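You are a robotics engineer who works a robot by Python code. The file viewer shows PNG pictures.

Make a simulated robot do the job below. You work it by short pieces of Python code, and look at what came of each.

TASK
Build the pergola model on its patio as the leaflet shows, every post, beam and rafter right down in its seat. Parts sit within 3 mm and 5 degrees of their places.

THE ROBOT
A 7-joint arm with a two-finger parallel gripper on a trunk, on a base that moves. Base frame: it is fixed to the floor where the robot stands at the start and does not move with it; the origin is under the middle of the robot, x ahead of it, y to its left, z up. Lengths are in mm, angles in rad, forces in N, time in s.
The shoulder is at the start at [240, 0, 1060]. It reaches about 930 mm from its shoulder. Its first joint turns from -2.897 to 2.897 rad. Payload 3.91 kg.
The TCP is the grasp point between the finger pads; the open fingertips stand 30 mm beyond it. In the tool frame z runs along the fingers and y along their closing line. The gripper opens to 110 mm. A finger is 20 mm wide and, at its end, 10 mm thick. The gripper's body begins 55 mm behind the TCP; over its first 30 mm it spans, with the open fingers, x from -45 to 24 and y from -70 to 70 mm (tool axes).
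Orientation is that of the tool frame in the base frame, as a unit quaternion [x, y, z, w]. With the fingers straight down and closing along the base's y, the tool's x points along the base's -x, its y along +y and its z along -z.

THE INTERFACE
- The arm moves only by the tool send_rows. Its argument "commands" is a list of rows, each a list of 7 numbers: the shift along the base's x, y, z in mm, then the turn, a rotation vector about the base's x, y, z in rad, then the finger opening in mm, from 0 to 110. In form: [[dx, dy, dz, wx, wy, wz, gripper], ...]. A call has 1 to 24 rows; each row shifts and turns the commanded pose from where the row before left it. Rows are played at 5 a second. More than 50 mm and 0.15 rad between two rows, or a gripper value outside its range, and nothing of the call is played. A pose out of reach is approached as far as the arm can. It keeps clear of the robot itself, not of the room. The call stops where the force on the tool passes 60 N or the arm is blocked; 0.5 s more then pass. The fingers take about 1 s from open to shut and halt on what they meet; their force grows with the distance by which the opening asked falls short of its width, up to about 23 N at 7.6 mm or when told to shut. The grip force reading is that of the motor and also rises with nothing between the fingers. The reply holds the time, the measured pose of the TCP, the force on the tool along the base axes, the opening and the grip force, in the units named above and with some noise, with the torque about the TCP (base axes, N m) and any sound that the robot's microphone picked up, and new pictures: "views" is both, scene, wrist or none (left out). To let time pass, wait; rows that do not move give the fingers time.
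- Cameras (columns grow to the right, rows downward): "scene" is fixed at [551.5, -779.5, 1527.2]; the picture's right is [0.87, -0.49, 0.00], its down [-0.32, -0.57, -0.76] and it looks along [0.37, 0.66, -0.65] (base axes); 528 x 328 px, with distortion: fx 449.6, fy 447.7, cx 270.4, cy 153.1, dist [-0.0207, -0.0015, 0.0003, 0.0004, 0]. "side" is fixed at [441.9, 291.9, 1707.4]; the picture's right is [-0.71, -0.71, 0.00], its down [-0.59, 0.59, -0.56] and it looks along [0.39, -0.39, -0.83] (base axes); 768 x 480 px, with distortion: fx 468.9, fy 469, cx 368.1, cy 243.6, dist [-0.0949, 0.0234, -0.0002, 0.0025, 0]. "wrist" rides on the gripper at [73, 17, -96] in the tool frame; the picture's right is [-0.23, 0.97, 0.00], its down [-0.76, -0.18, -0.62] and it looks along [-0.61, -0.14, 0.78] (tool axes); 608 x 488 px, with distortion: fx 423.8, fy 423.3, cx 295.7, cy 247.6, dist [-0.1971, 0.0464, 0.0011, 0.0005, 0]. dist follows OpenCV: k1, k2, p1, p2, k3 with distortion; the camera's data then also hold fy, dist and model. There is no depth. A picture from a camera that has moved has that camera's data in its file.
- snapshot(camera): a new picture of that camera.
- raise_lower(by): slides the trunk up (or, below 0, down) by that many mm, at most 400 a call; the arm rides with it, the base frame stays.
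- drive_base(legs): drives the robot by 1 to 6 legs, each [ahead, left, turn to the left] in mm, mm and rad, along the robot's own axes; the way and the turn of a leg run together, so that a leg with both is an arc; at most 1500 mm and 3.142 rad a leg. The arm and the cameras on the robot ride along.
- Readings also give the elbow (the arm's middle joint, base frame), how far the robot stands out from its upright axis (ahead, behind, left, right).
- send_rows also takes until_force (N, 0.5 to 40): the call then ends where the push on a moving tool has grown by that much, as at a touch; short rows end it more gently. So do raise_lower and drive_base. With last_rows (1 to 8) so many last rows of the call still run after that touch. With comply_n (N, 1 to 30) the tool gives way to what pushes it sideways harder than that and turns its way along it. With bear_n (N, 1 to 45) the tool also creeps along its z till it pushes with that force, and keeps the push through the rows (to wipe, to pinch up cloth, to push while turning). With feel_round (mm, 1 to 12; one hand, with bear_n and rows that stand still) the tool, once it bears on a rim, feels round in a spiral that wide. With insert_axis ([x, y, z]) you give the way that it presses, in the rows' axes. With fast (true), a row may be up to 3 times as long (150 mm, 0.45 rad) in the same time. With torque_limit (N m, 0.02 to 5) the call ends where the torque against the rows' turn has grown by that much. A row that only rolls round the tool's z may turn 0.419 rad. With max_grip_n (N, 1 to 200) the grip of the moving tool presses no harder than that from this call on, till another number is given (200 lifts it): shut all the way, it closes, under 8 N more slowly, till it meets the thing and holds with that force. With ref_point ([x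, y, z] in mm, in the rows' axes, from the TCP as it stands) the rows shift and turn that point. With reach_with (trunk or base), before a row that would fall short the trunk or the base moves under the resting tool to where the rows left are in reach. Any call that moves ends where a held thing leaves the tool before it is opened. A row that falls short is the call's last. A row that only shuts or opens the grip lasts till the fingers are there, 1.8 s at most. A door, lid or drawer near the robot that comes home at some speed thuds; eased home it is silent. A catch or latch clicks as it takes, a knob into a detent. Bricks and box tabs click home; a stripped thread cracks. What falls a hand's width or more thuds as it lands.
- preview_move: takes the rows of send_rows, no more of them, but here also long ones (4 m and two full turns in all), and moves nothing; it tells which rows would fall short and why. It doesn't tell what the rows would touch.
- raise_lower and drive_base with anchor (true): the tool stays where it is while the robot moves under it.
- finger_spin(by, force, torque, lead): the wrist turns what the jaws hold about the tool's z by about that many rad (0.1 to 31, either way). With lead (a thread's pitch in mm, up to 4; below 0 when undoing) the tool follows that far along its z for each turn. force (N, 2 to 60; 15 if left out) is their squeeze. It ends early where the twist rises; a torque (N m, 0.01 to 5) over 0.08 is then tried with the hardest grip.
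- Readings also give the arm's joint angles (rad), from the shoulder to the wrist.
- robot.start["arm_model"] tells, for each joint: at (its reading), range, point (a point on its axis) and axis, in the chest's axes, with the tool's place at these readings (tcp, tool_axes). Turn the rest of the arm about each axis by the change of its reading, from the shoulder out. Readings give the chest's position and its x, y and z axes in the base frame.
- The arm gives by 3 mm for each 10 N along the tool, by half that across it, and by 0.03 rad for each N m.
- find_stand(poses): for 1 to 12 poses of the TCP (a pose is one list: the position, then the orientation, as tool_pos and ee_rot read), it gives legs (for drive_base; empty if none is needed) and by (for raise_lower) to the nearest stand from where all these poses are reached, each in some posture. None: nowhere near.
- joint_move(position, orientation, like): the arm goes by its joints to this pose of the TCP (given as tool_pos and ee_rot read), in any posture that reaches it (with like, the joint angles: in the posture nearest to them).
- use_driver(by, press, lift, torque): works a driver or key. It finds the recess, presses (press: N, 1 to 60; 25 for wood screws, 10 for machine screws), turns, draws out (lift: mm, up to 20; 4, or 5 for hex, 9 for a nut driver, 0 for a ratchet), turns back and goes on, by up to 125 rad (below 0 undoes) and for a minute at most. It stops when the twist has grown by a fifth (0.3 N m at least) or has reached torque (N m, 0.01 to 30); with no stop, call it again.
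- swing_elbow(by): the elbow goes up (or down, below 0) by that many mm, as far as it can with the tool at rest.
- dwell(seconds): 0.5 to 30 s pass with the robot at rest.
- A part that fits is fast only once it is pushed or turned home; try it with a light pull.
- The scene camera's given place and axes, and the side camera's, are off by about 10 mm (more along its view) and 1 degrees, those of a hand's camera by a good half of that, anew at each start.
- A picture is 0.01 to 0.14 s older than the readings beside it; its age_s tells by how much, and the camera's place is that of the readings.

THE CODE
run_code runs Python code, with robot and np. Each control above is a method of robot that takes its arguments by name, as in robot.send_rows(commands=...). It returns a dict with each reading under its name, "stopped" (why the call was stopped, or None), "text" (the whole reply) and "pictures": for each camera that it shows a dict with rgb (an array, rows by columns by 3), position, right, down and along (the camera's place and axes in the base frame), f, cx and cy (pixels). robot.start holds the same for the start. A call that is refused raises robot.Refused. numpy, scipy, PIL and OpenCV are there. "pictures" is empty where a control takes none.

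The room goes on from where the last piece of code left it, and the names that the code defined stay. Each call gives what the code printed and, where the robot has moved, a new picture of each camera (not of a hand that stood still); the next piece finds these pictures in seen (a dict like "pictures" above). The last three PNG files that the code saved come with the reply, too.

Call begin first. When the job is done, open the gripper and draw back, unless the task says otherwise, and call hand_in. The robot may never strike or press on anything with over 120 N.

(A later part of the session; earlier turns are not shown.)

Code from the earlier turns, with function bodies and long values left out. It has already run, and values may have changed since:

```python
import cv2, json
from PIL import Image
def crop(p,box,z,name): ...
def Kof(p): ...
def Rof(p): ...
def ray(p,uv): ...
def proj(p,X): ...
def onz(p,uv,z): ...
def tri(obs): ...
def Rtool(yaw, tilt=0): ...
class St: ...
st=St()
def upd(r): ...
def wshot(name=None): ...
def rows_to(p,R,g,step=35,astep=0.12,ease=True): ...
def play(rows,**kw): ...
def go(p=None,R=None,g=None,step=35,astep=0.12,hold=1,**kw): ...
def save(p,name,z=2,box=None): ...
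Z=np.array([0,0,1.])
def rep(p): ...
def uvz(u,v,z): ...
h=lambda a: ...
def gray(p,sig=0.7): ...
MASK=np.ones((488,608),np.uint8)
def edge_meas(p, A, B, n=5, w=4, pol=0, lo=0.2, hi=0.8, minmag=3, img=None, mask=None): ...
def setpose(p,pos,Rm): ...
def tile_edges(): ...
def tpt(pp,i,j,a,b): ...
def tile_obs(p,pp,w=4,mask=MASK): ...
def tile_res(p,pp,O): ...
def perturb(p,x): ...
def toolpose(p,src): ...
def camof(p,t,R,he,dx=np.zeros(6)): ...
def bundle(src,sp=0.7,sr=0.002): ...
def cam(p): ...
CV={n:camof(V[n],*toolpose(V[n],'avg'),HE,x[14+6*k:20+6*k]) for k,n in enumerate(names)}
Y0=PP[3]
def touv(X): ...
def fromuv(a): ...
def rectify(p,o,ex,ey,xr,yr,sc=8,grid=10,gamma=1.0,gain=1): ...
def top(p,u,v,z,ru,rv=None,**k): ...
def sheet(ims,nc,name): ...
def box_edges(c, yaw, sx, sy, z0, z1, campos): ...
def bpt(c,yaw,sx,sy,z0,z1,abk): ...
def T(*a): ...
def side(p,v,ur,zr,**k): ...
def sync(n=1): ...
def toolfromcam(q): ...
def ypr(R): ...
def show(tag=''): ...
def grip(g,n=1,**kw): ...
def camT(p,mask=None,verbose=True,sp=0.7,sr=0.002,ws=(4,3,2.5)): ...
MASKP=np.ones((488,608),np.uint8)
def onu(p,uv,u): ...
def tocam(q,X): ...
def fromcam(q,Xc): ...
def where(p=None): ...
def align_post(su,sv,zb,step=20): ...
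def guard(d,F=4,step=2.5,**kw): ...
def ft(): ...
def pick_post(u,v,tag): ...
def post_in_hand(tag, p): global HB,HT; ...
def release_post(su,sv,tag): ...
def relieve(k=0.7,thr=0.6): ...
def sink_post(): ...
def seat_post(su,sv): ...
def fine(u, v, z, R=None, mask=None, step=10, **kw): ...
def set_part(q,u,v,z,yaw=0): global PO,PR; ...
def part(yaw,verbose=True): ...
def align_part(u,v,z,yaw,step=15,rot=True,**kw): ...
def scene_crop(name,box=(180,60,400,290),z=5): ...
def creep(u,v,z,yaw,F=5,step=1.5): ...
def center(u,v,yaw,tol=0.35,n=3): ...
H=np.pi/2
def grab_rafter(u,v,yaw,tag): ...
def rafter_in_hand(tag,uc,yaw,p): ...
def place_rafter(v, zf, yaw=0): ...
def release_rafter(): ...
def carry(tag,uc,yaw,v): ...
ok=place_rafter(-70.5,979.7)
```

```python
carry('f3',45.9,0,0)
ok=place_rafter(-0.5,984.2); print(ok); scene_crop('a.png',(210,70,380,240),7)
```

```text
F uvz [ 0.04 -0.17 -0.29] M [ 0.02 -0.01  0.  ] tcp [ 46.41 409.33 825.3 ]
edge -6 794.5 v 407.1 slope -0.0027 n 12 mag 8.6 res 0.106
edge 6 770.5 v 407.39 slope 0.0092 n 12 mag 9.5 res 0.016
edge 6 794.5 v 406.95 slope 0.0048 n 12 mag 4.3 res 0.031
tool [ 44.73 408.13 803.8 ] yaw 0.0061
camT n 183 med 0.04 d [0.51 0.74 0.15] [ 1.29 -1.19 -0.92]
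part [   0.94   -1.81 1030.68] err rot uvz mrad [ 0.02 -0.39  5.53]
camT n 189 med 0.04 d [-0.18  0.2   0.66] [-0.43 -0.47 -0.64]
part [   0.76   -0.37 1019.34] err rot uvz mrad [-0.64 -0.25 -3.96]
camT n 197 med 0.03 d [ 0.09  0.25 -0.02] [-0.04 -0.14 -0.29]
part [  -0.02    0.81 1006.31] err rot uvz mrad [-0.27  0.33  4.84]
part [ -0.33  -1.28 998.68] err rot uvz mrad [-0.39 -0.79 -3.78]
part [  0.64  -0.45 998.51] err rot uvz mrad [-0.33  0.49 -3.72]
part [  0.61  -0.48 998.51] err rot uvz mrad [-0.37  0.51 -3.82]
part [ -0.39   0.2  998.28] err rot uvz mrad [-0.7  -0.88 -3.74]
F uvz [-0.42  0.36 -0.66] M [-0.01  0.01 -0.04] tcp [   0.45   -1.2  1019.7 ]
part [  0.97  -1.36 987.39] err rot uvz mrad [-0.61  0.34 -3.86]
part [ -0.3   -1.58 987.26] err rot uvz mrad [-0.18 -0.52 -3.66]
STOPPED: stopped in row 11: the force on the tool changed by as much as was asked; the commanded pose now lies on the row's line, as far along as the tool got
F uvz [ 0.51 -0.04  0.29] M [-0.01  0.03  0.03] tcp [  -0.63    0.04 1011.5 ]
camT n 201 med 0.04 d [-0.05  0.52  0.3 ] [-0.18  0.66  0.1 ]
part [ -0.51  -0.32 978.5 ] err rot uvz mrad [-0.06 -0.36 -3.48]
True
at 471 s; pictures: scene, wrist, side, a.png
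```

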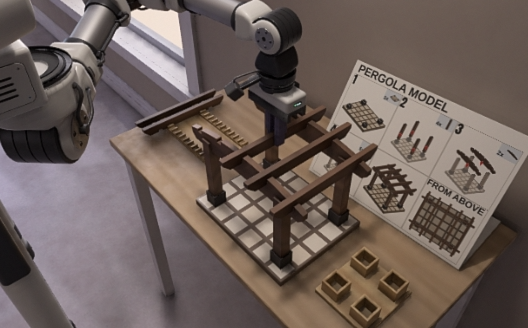

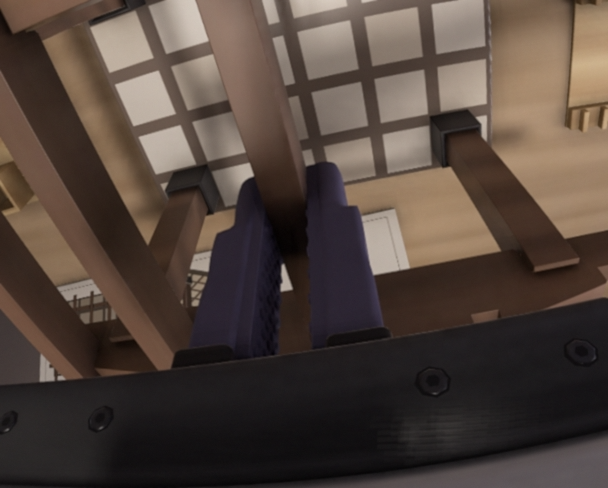

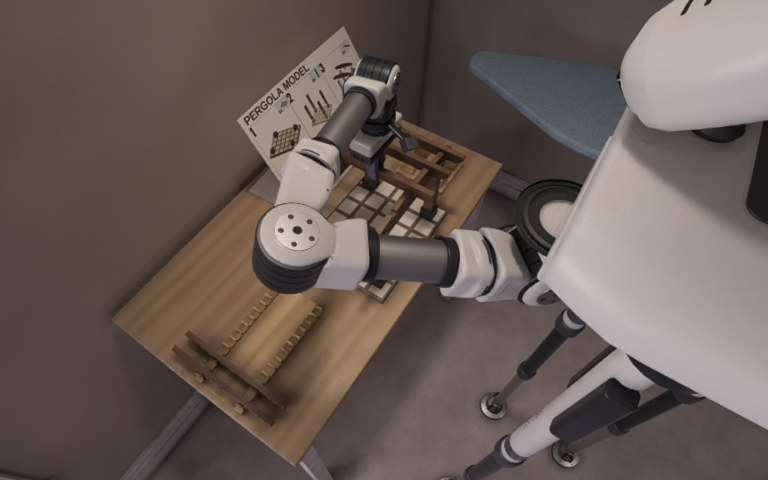

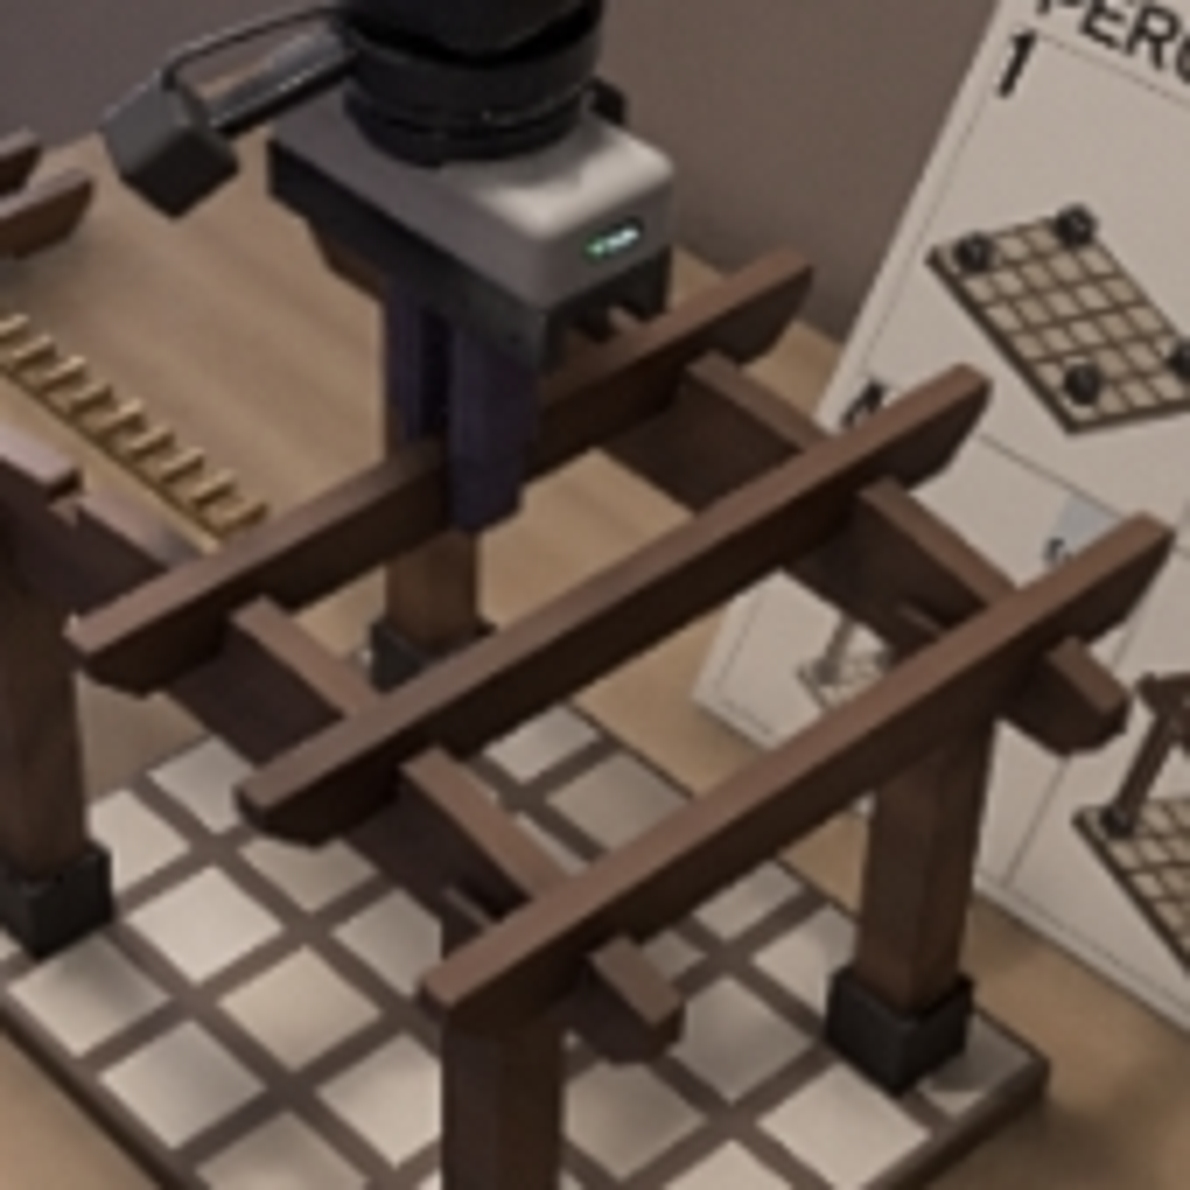

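```python
release_rafter()
go(uvz(20,200,1085),Rtool(Y0+H)); go(uvz(46,400,1075),Rtool(Y0+np.pi-0.001)); sync()
print(robot.preview_move(commands=rows_to(uvz(46,449,804),Rtool(Y0+np.pi),28,step=50,ease=False))['text'])
go(uvz(46,448.5,900),Rtool(Y0+np.pi)); sync(); go(uvz(46,448.5,860),Rtool(Y0+np.pi),hold=2); CV['f4a']=cam(sync()); print(touv(st.cp),st.r['joint angles'],st.r['elbow'])
sheet([top(CV['f4a'],70,460,794.5,45,40,sc=9,gamma=.6,grid=5)],1,'b.png')
```

```text
STOPPED: stopped in row 5: the force on the tool changed by as much as was asked; the commanded pose now lies on the row's line, as far along as the tool got
F uvz [ 0.05 -0.15 -0.08] M [ 0.01  0.04 -0.03] tcp [  -0.55   -0.08 1011.5 ]
part [ -0.47  -0.4  978.49] err rot uvz mrad [-0.24 -0.38 -3.72]
every row is in reach
[ 46.41 449.75 859.17] [-1.485, 1.674, 1.827, 1.686, 1.497, 1.307, -0.171] [508.1, 226.0, 1157.3]
at 487 s; pictures: scene, wrist, side, b.png
```

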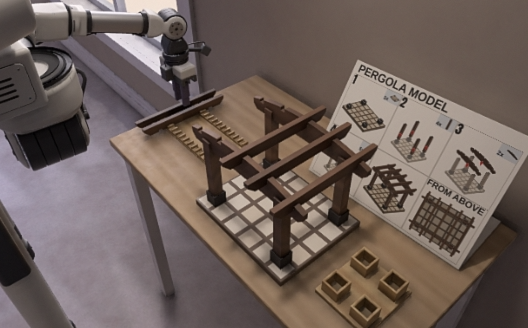

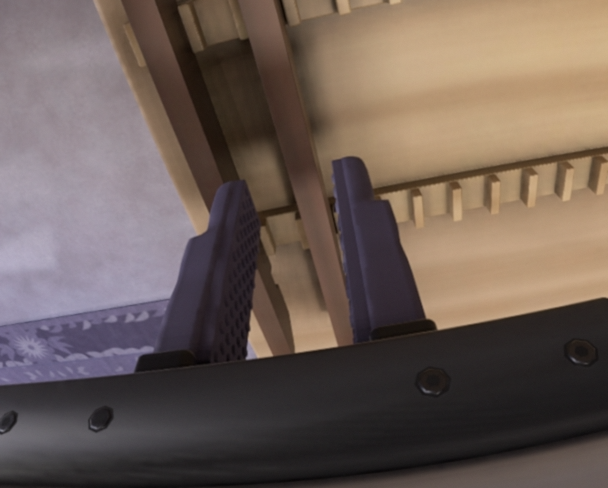

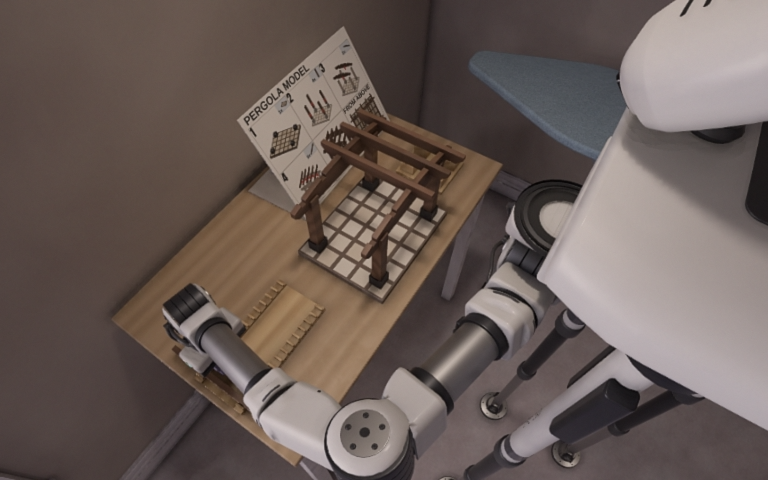

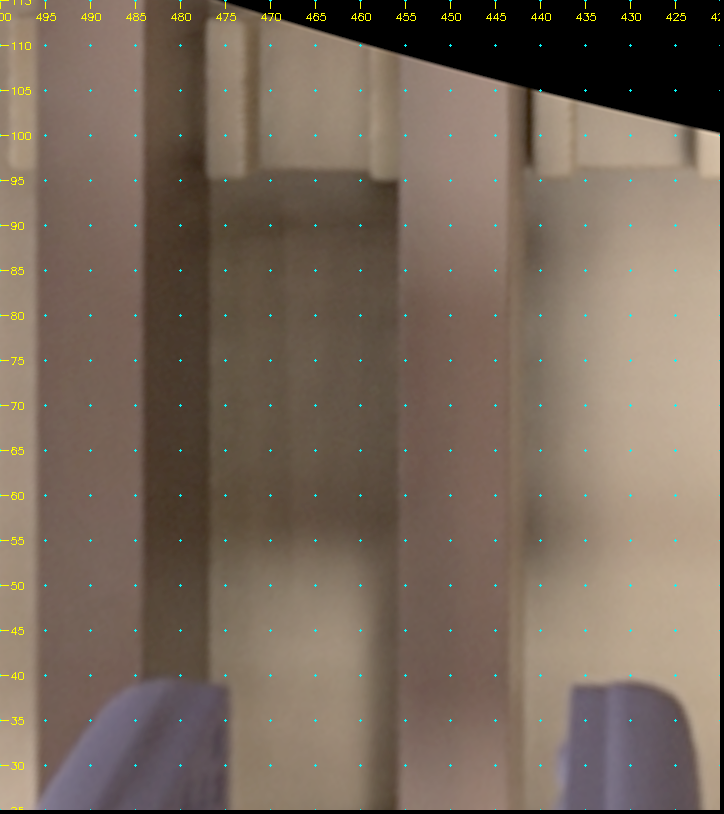

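```python
grab_rafter(46.5,449.2,np.pi,'f4'); print(st.r['joint angles'],st.r['elbow'])
```

```text
meas [ 47.69 449.45 802.53] [-0.0013, 0.006, -3.1401] cmd [ 46.5 449.2 804. ] F [-0.4, 0.9, 0.5] None gap 27.9
 meas [ 47.69 449.46 802.59] [-0.0014, 0.006, -3.1401] cmd [ 46.5 449.2 804. ] F [0.5, 0.3, -1.0] [0.12, 0.22, 0.29] gap 11.2
F uvz [-0.06  0.4  -0.31] M [ 0.02 -0.    0.01] tcp [ 48.24 449.16 801.9 ]
[-1.461, 1.571, 1.892, 1.635, 1.595, 1.251, -0.182] [514.2, 229.6, 1123.3]
at 492 s; pictures: scene, wrist, side, b.png
```

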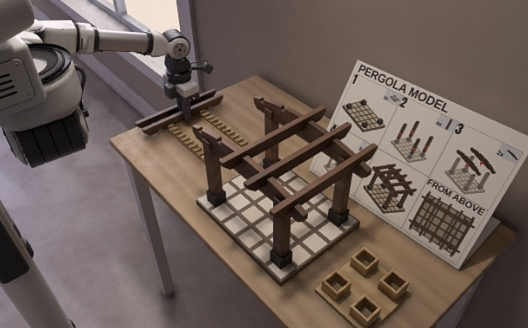

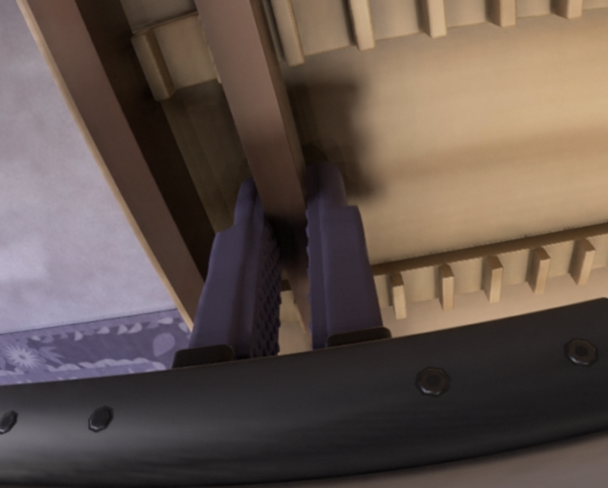

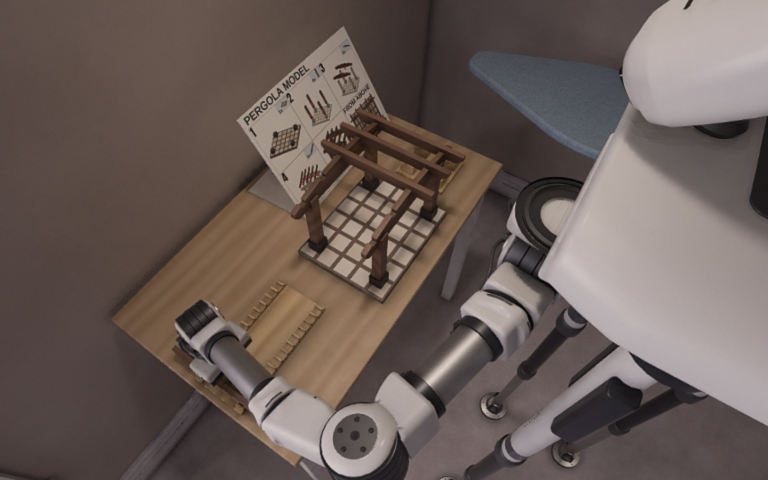

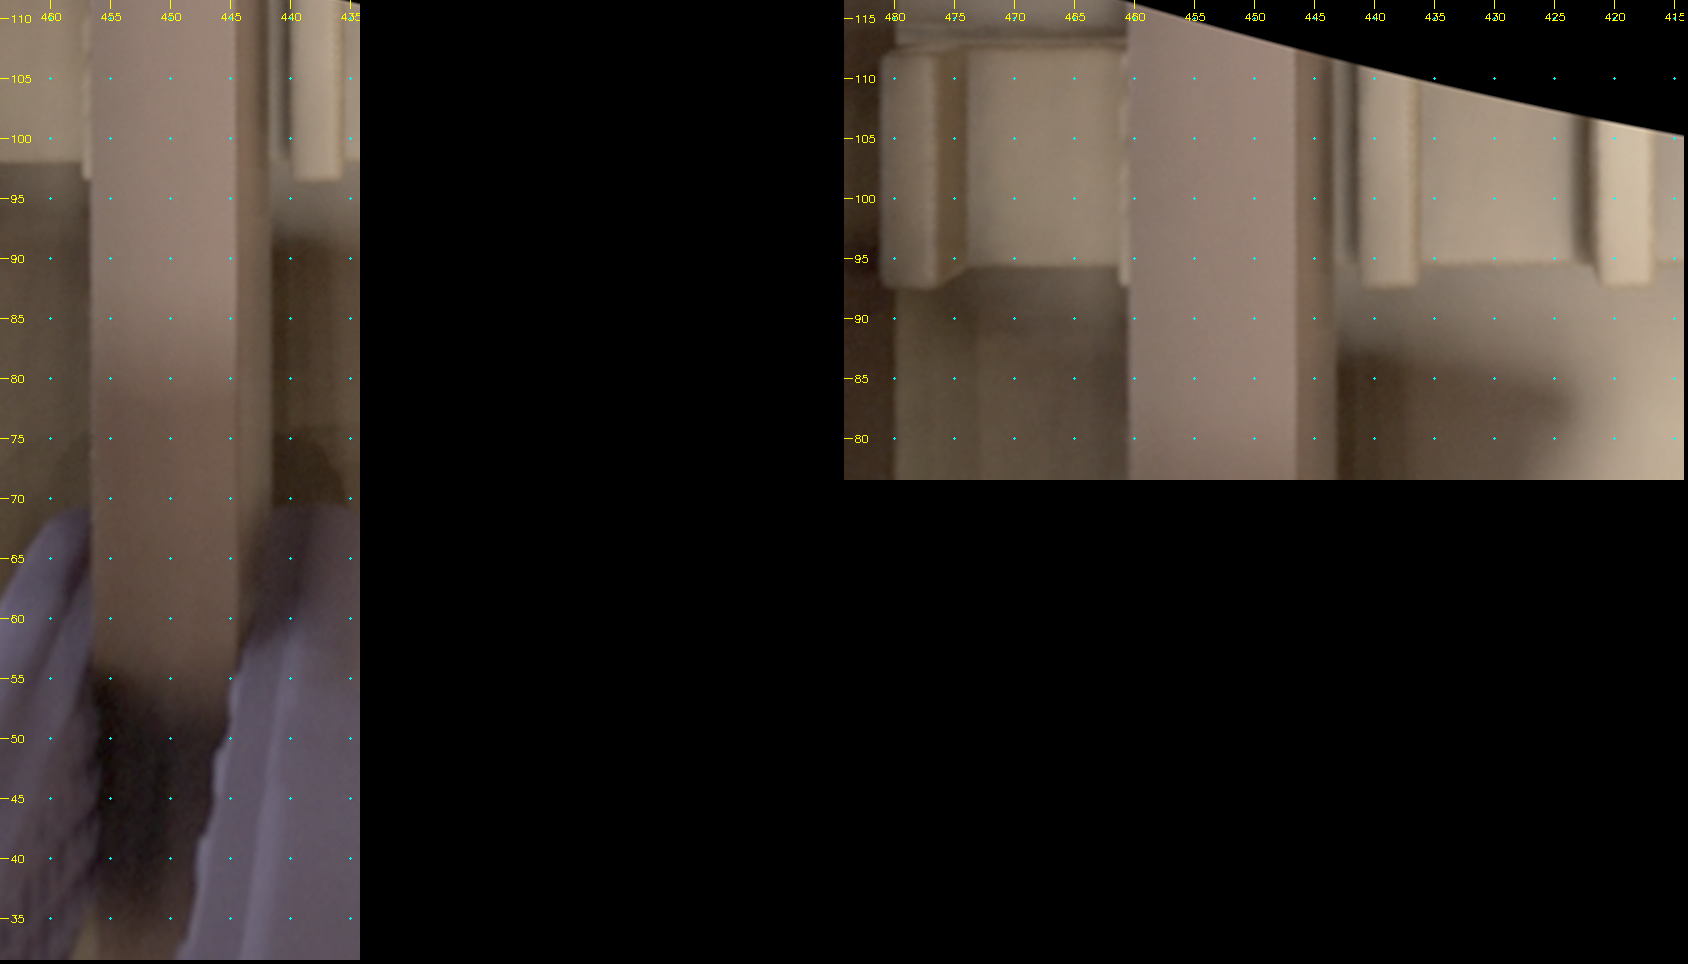

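```python
carry('f4',46.8,np.pi,70); print(st.r['joint angles'],st.r['elbow'])
ok=place_rafter(69.5,979.7); print(ok); scene_crop('a.png',(190,50,360,220),7)
```

```text
F uvz [ 0.13 -0.08 -0.18] M [-0.03  0.01  0.01] tcp [ 46.68 449.47 824.2 ]
edge -6 794.5 v 450.44 slope 0.004 n 12 mag 29.9 res 0.021
edge 6 770.5 v 450.29 slope 0.0053 n 12 mag 18.1 res 0.024
edge 6 794.5 v 450.38 slope 0.0051 n 12 mag 10.4 res 0.018
tool [ 47.69 449.46 802.59] yaw 0.0015
[-1.042, 1.932, 1.347, 2.182, 1.148, 1.532, -1.176] [657.9, 171.6, 1265.2]
camT n 152 med 0.05 d [-0.33 -0.65 -0.94] [0.24 1.04 0.67]
part [  -1.06   71.19 1032.15] err rot uvz mrad [-9.23 -2.01  2.65]
camT n 157 med 0.05 d [-0.3  -0.71 -0.45] [-0.27  1.69  0.01]
part [   0.67   69.67 1017.97] err rot uvz mrad [ 4.18 -1.89  1.94]
camT n 141 med 0.03 d [-0.56 -0.52 -0.05] [ 0.35  2.25 -0.67]
part [  -0.26   69.33 1001.01] err rot uvz mrad [ 2.49 -0.12 -5.68]
part [ -0.15  70.09 995.51] err rot uvz mrad [-3.24  6.45  2.67]
part [  0.55  69.63 995.15] err rot uvz mrad [-3.36  6.9   2.64]
part [  0.67  69.51 995.13] err rot uvz mrad [-3.44  6.48  2.63]
part [ -0.25  70.09 994.99] err rot uvz mrad [-3.17  5.85  2.4 ]
F uvz [-0.52  0.76 -0.54] M [-0.01  0.02 -0.04] tcp [   1.72   70.16 1015.1 ]
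part [ -0.75  68.94 982.68] err rot uvz mrad [-3.65  5.77  2.7 ]
part [  0.06  69.55 982.5 ] err rot uvz mrad [-3.62  5.61  2.82]
STOPPED: stopped in row 11: the force on the tool changed by as much as was asked; the commanded pose now lies on the row's line, as far along as the tool got
F uvz [-0.14  0.1   0.1 ] M [0.   0.02 0.01] tcp [   1.52   69.69 1007.2 ]
camT n 146 med 0.05 d [-0.26 -0.93 -0.65] [-0.28  1.96  0.15]
part [ -0.48  69.91 974.26] err rot uvz mrad [-3.45 -1.23  1.13]
True
at 514 s; pictures: scene, wrist, side, a.png
```

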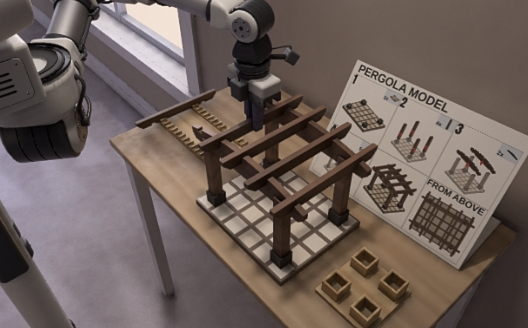

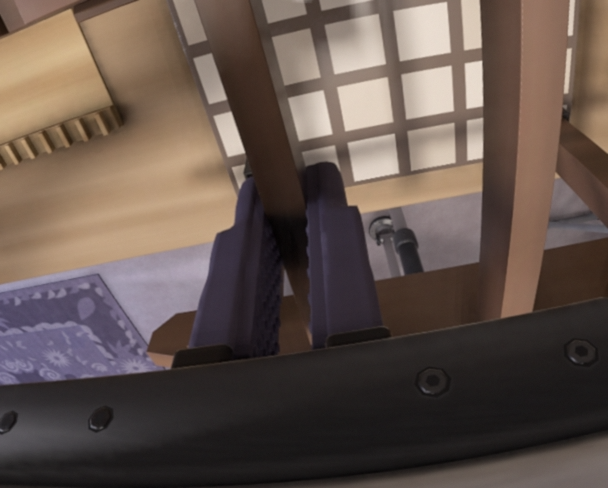

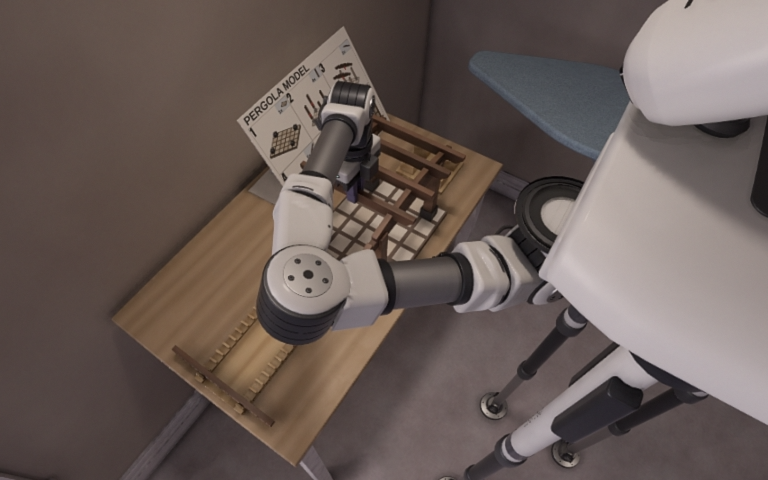

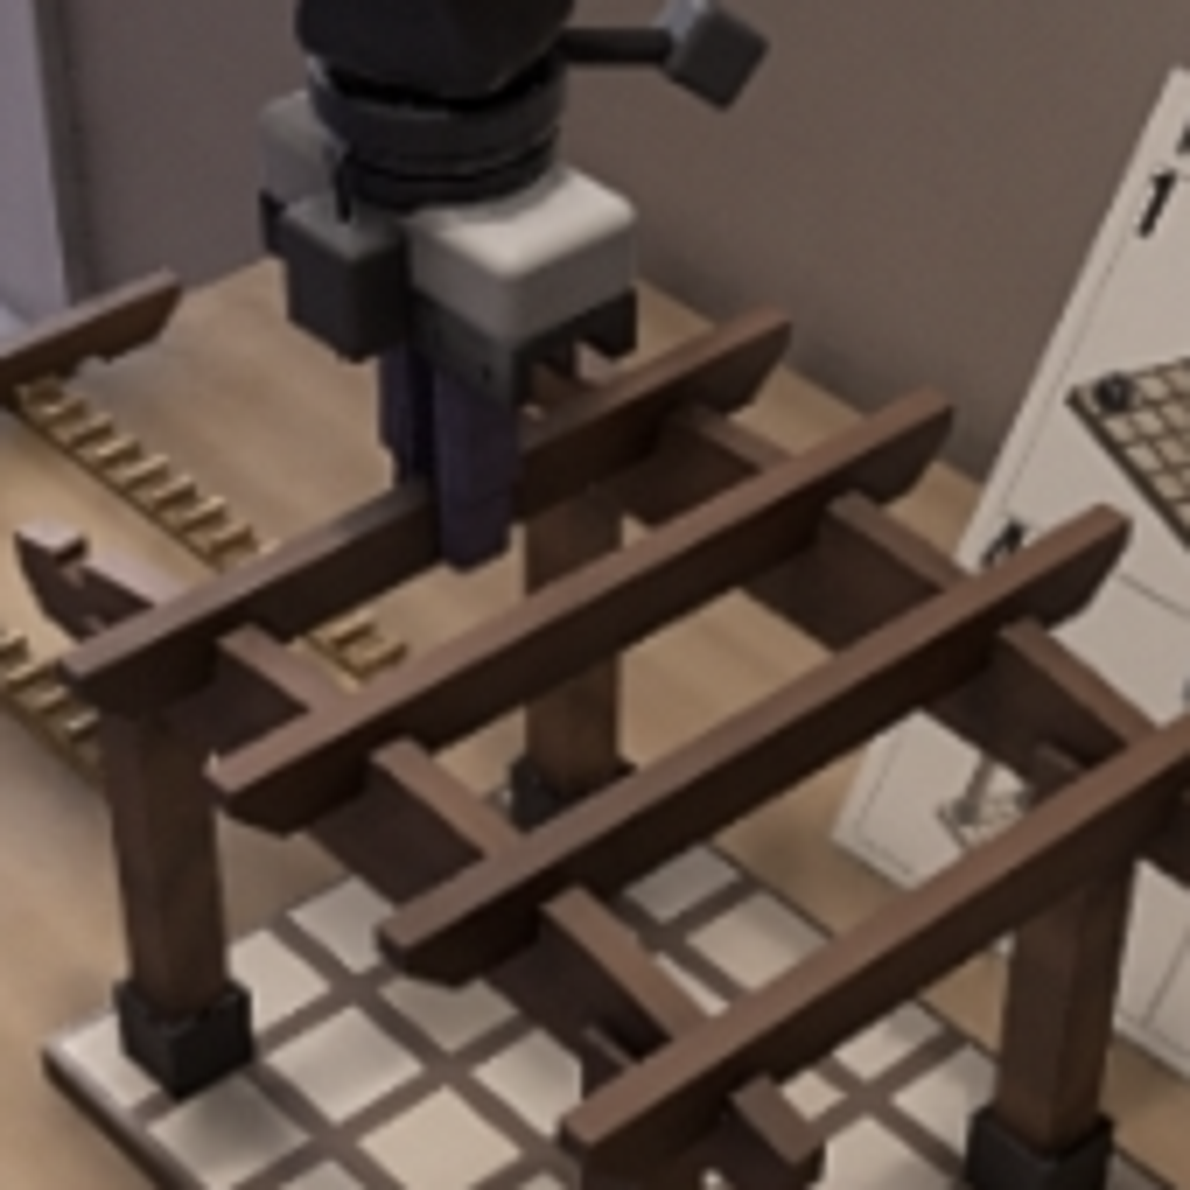

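```python
release_rafter()
go(uvz(46,489,1075),Rtool(Y0+np.pi)); sync()
pv=robot.preview_move(commands=rows_to(uvz(46,489,804),Rtool(Y0+np.pi),28,step=50,ease=False))['text']; print(pv)
if 'every row' in pv:
    go(uvz(46,489.2,870),Rtool(Y0+np.pi)); sync(); print(st.r['joint angles'],st.r['elbow'])
    grab_rafter(46.5,489.3,np.pi,'f5'); print(st.r['joint angles'],st.r['elbow'])
```

```text
STOPPED: stopped in row 5: the force on the tool changed by as much as was asked; the commanded pose now lies on the row's line, as far along as the tool got
F uvz [-0.08 -0.18  0.14] M [-0.02  0.   -0.02] tcp [   1.4    69.61 1007.2 ]
part [ -0.6   69.87 974.26] err rot uvz mrad [-3.43 -1.24  1.29]
every row is in reach
[-1.524, 1.517, 1.656, 1.587, 1.628, 1.485, -0.07] [494.8, 225.9, 1102.9]
 meas [ 48.14 489.32 804.3 ] [0.0021, 0.0028, 3.1382] cmd [ 46.5 489.3 804. ] F [0.9, -0.4, -0.4] None gap 28.0
 meas [ 48.15 489.33 804.3 ] [0.002, 0.0028, 3.1381] cmd [ 46.5 489.3 804. ] F [0.0, -0.7, -0.2] [0.23, 0.13, 0.16] gap 11.1
F uvz [ 0.01 -0.15 -0.03] M [ 0.    0.   -0.03] tcp [ 48.21 489.87 804.8 ]
[-1.497, 1.435, 1.738, 1.529, 1.7, 1.4, -0.051] [501.7, 225.7, 1077.5]
at 530 s; pictures: scene, wrist, side, b.png
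```

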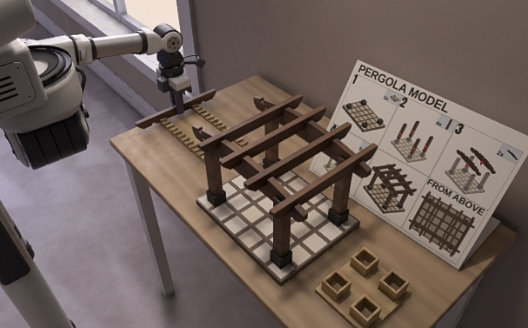

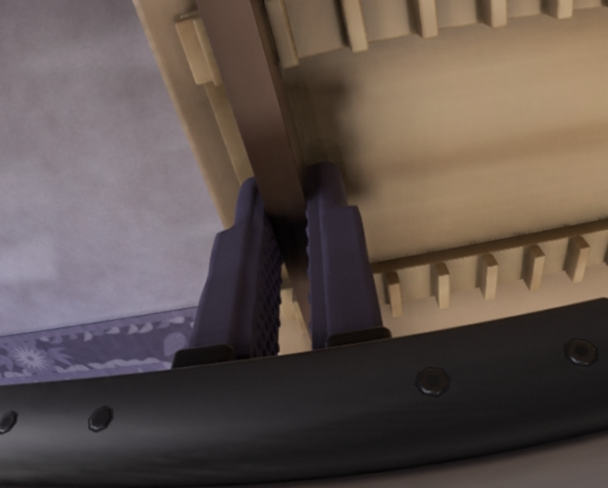

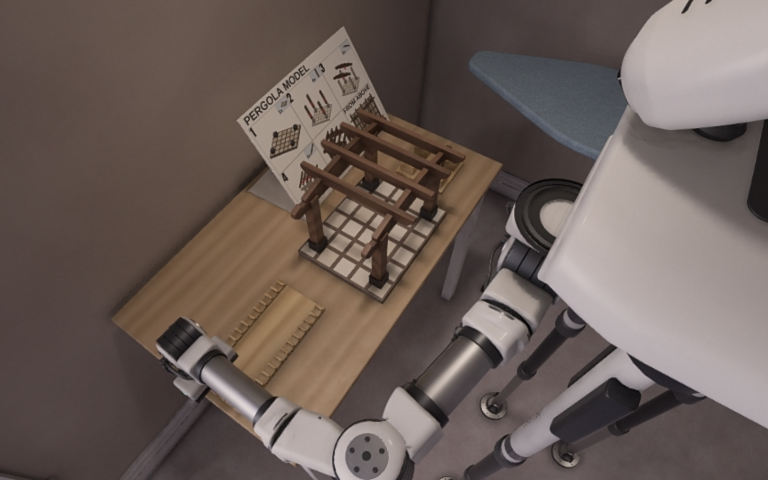

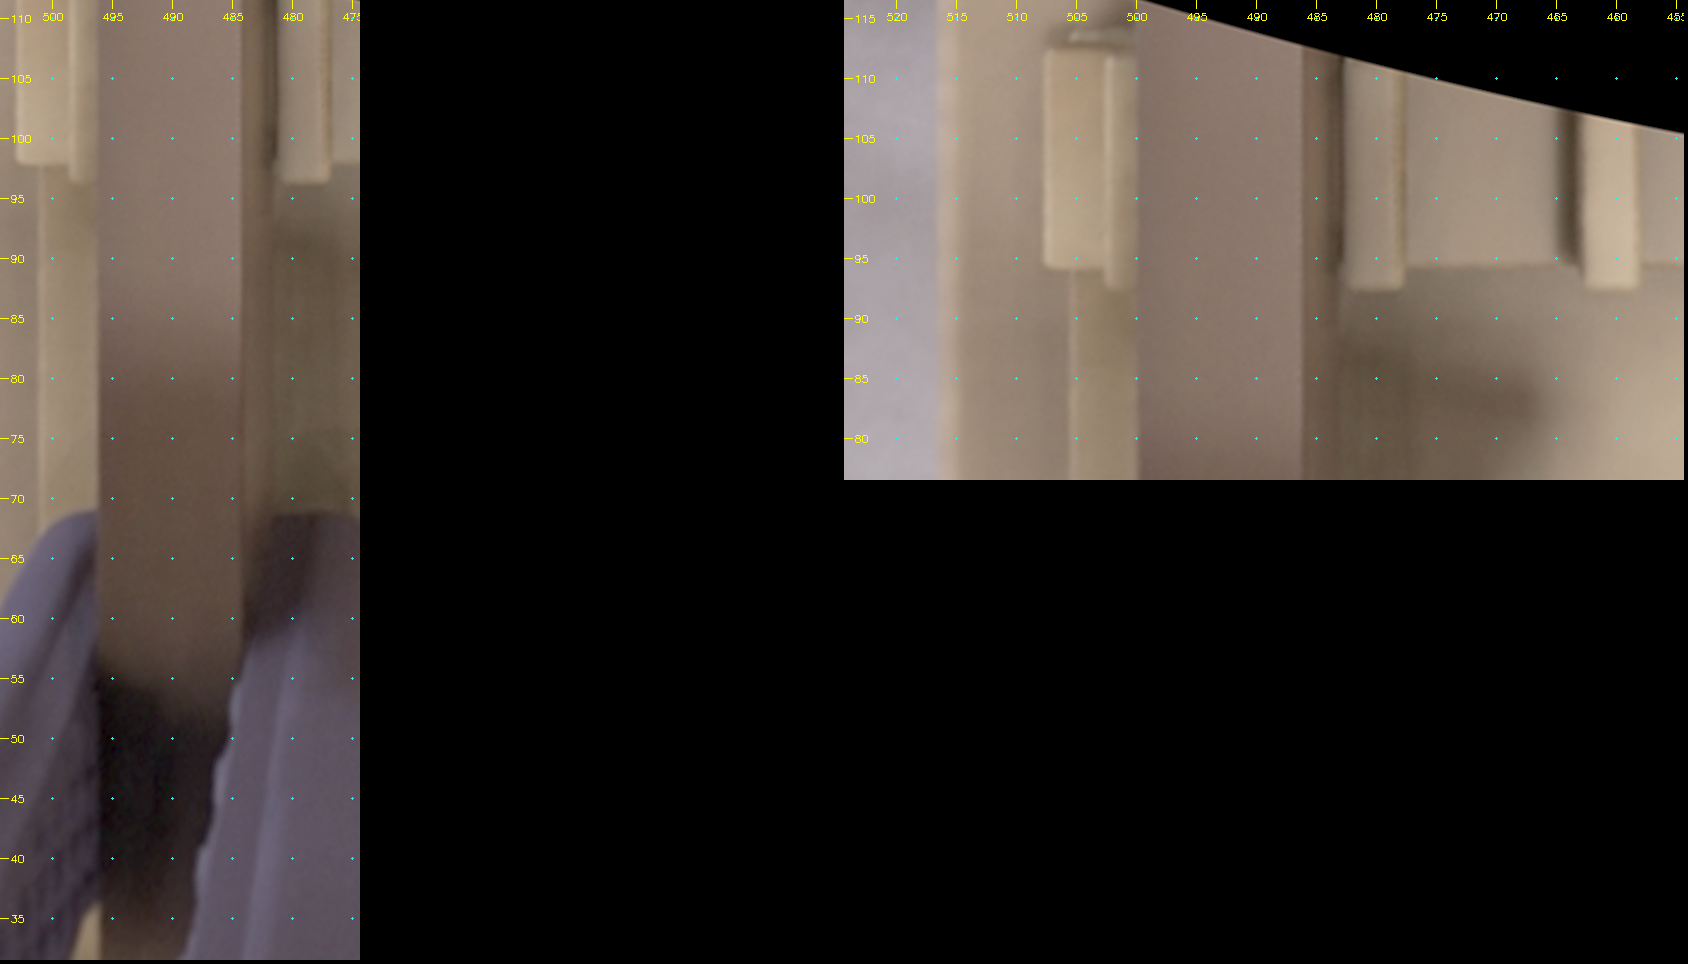

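```python
carry('f5',46.7,np.pi,140); print(st.r['joint angles'],st.r['elbow'])
ok=place_rafter(139.6,967); print(ok); scene_crop('a.png',(170,40,340,210),7)
```

```text
F uvz [ 0.17 -0.01 -0.51] M [-0.01  0.    0.  ] tcp [ 49.39 489.12 825.6 ]
edge -6 794.5 v 490.2 slope 0.0023 n 12 mag 35.8 res 0.008
edge 6 770.5 v 489.85 slope 0.0008 n 12 mag 9.4 res 0.012
edge 6 794.5 v 490.16 slope 0.014 n 12 mag 8.9 res 0.075
tool [ 48.15 489.33 804.3 ] yaw -0.0035
[-1.216, 1.887, 1.312, 2.18, 1.164, 1.592, -1.004] [599.5, 195.8, 1249.9]
camT n 172 med 0.05 d [-0.83 -0.03 -0.12] [ 0.4   1.12 -1.42]
part [  -1.03  140.74 1032.16] err rot uvz mrad [ 0.57  1.64 -4.34]
camT n 181 med 0.04 d [-0.26 -0.14  0.25] [-0.08  0.6  -0.43]
part [   0.25  139.74 1017.58] err rot uvz mrad [-0.1   1.08 -3.85]
camT n 173 med 0.05 d [-0.55 -0.67 -0.03] [-0.6   1.4   0.74]
part [  0.78 139.23 988.5 ] err rot uvz mrad [0.58 0.04 4.67]
part [ -0.31 139.24 982.04] err rot uvz mrad [0.82 0.08 4.82]
part [ -0.33 139.25 982.08] err rot uvz mrad [0.95 0.1  4.79]
part [  0.3  140.01 982.02] err rot uvz mrad [ 1.27 -0.27  4.65]
part [ -0.37 139.15 982.94] err rot uvz mrad [ 1.45 -0.41  4.75]
F uvz [-0.03  0.51  0.19] M [ 0.01 -0.04  0.02] tcp [   3.64  138.74 1003.1 ]
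part [  0.34 139.31 969.3 ] err rot uvz mrad [-2.48 -3.13 -1.01]
part [ -0.55 139.89 969.25] err rot uvz mrad [-3.3 -3.1 -0.9]
STOPPED: stopped in row 12: the force on the tool changed by as much as was asked; the commanded pose now lies on the row's line, as far along as the tool got
F uvz [-0.12  0.34  0.78] M [-0.    0.09 -0.01] tcp [  1.49 139.69 994.8 ]
camT n 142 med 0.05 d [-0.15 -0.42 -0.21] [0.59 0.56 0.07]
part [ -0.03 139.49 960.81] err rot uvz mrad [-2.27 -1.16 -1.38]
True
at 553 s; pictures: scene, wrist, side, a.png
```

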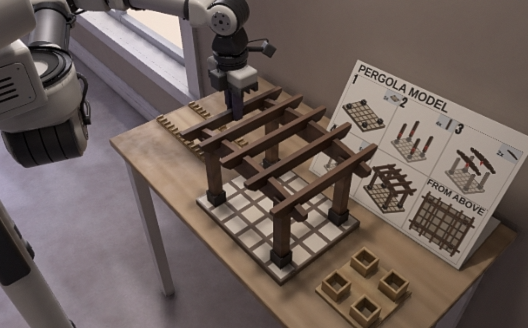

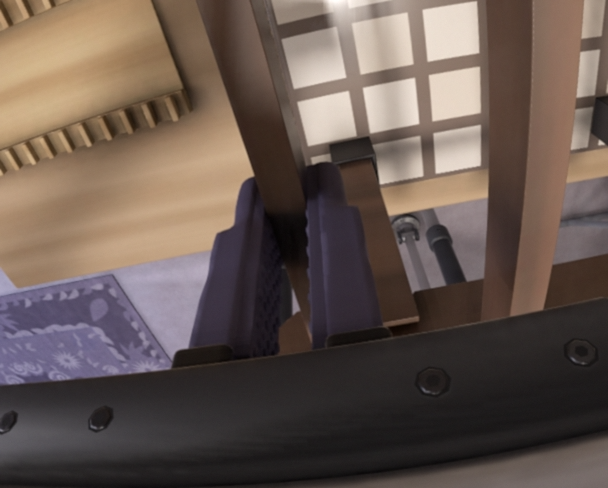

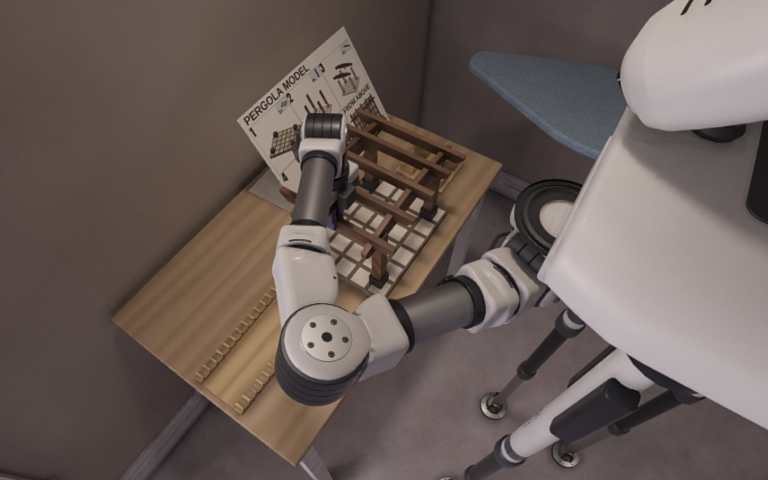

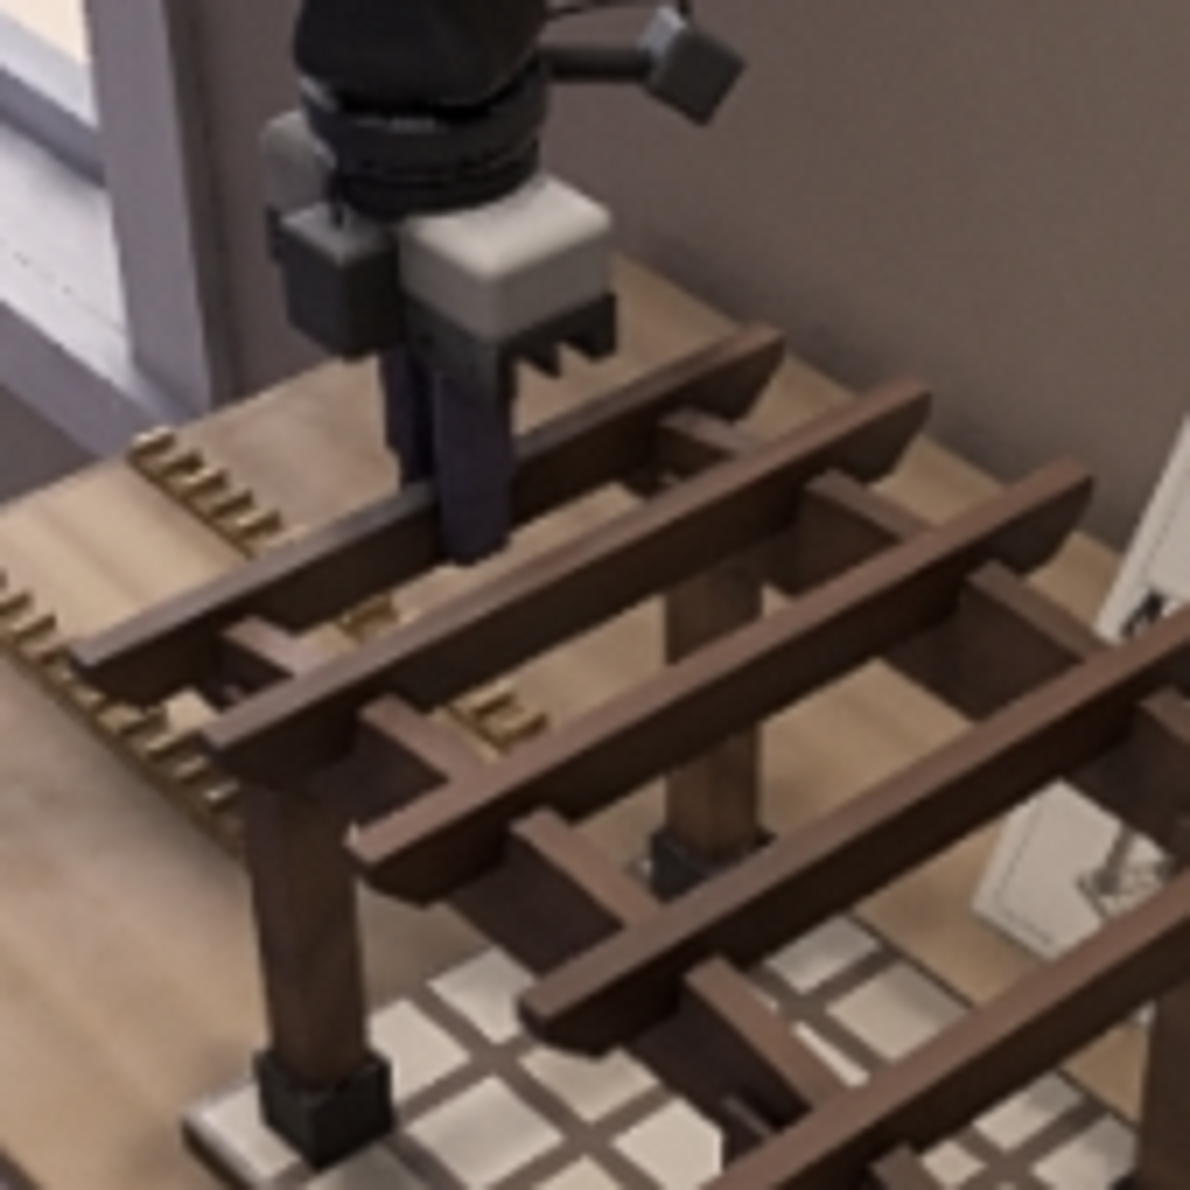

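```python
release_rafter()
RZ={-140:985,-70:998,0:1002.3,70:998,140:985}
def overlay(q,name,z=2.5):
    im=cv2.resize(q['rgb'][:400],None,fx=z,fy=z,interpolation=cv2.INTER_CUBIC)
    def dot(X,c):
        for a in proj(q,X):
            if 0<a[0]<608 and 0<a[1]<400: cv2.circle(im,(int(round((a[0]+.5)*z-.5)),int(round((a[1]+.5)*z-.5))),2,c,-1)
    for v,zz in RZ.items():
        dot([uvz(u,v+dv,zz) for u in(-135,-85,0,85,135) for dv in(-6,6)],(0,255,0))
    for u in(-85,85):
        dot([uvz(u+du,v,968) for du in(-6,6) for v in(-170,170)],(0,255,255))
    Image.fromarray(im).save(name)
go(uvz(60,60,1130),Rtool(Y0+np.pi),g=110); go(uvz(90,0,1160),Rtool(Y0+np.pi,-0.35),hold=3); CV['z0']=camT(wshot(),MASK); overlay(CV['z0'],'0.png')
go(uvz(20,60,1130),Rtool(Y0+H+0.5)); go(uvz(0,-60,1150),Rtool(Y0+H,-0.35),hold=3); CV['z1']=camT(wshot(),MASK); overlay(CV['z1'],'1.png')
go(uvz(-30,0,1150),Rtool(Y0+0.5,-0.2)); go(uvz(-60,0,1150),Rtool(Y0,-0.4),hold=3); CV['z2']=camT(wshot(),MASK); overlay(CV['z2'],'2.png')
```

```text
STOPPED: stopped in row 5: the force on the tool changed by as much as was asked; the commanded pose now lies on the row's line, as far along as the tool got
F uvz [0.03 0.04 0.41] M [0.04 0.07 0.  ] tcp [  1.53 139.88 994.8 ]
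part [  0.03 139.67 960.81] err rot uvz mrad [-2.39 -1.31 -0.47]
camT n 291 med 0.05 d [0.12 0.06 0.68] [0.53 0.04 0.27]
camT n 321 med 0.05 d [-0.41  0.43 -0.03] [ 0.16 -0.32  1.13]
camT n 319 med 0.05 d [0.15 0.01 0.11] [-1.04 -0.63 -0.36]
at 573 s; pictures: scene, wrist, side, 0.png, 1.png, 2.png
```

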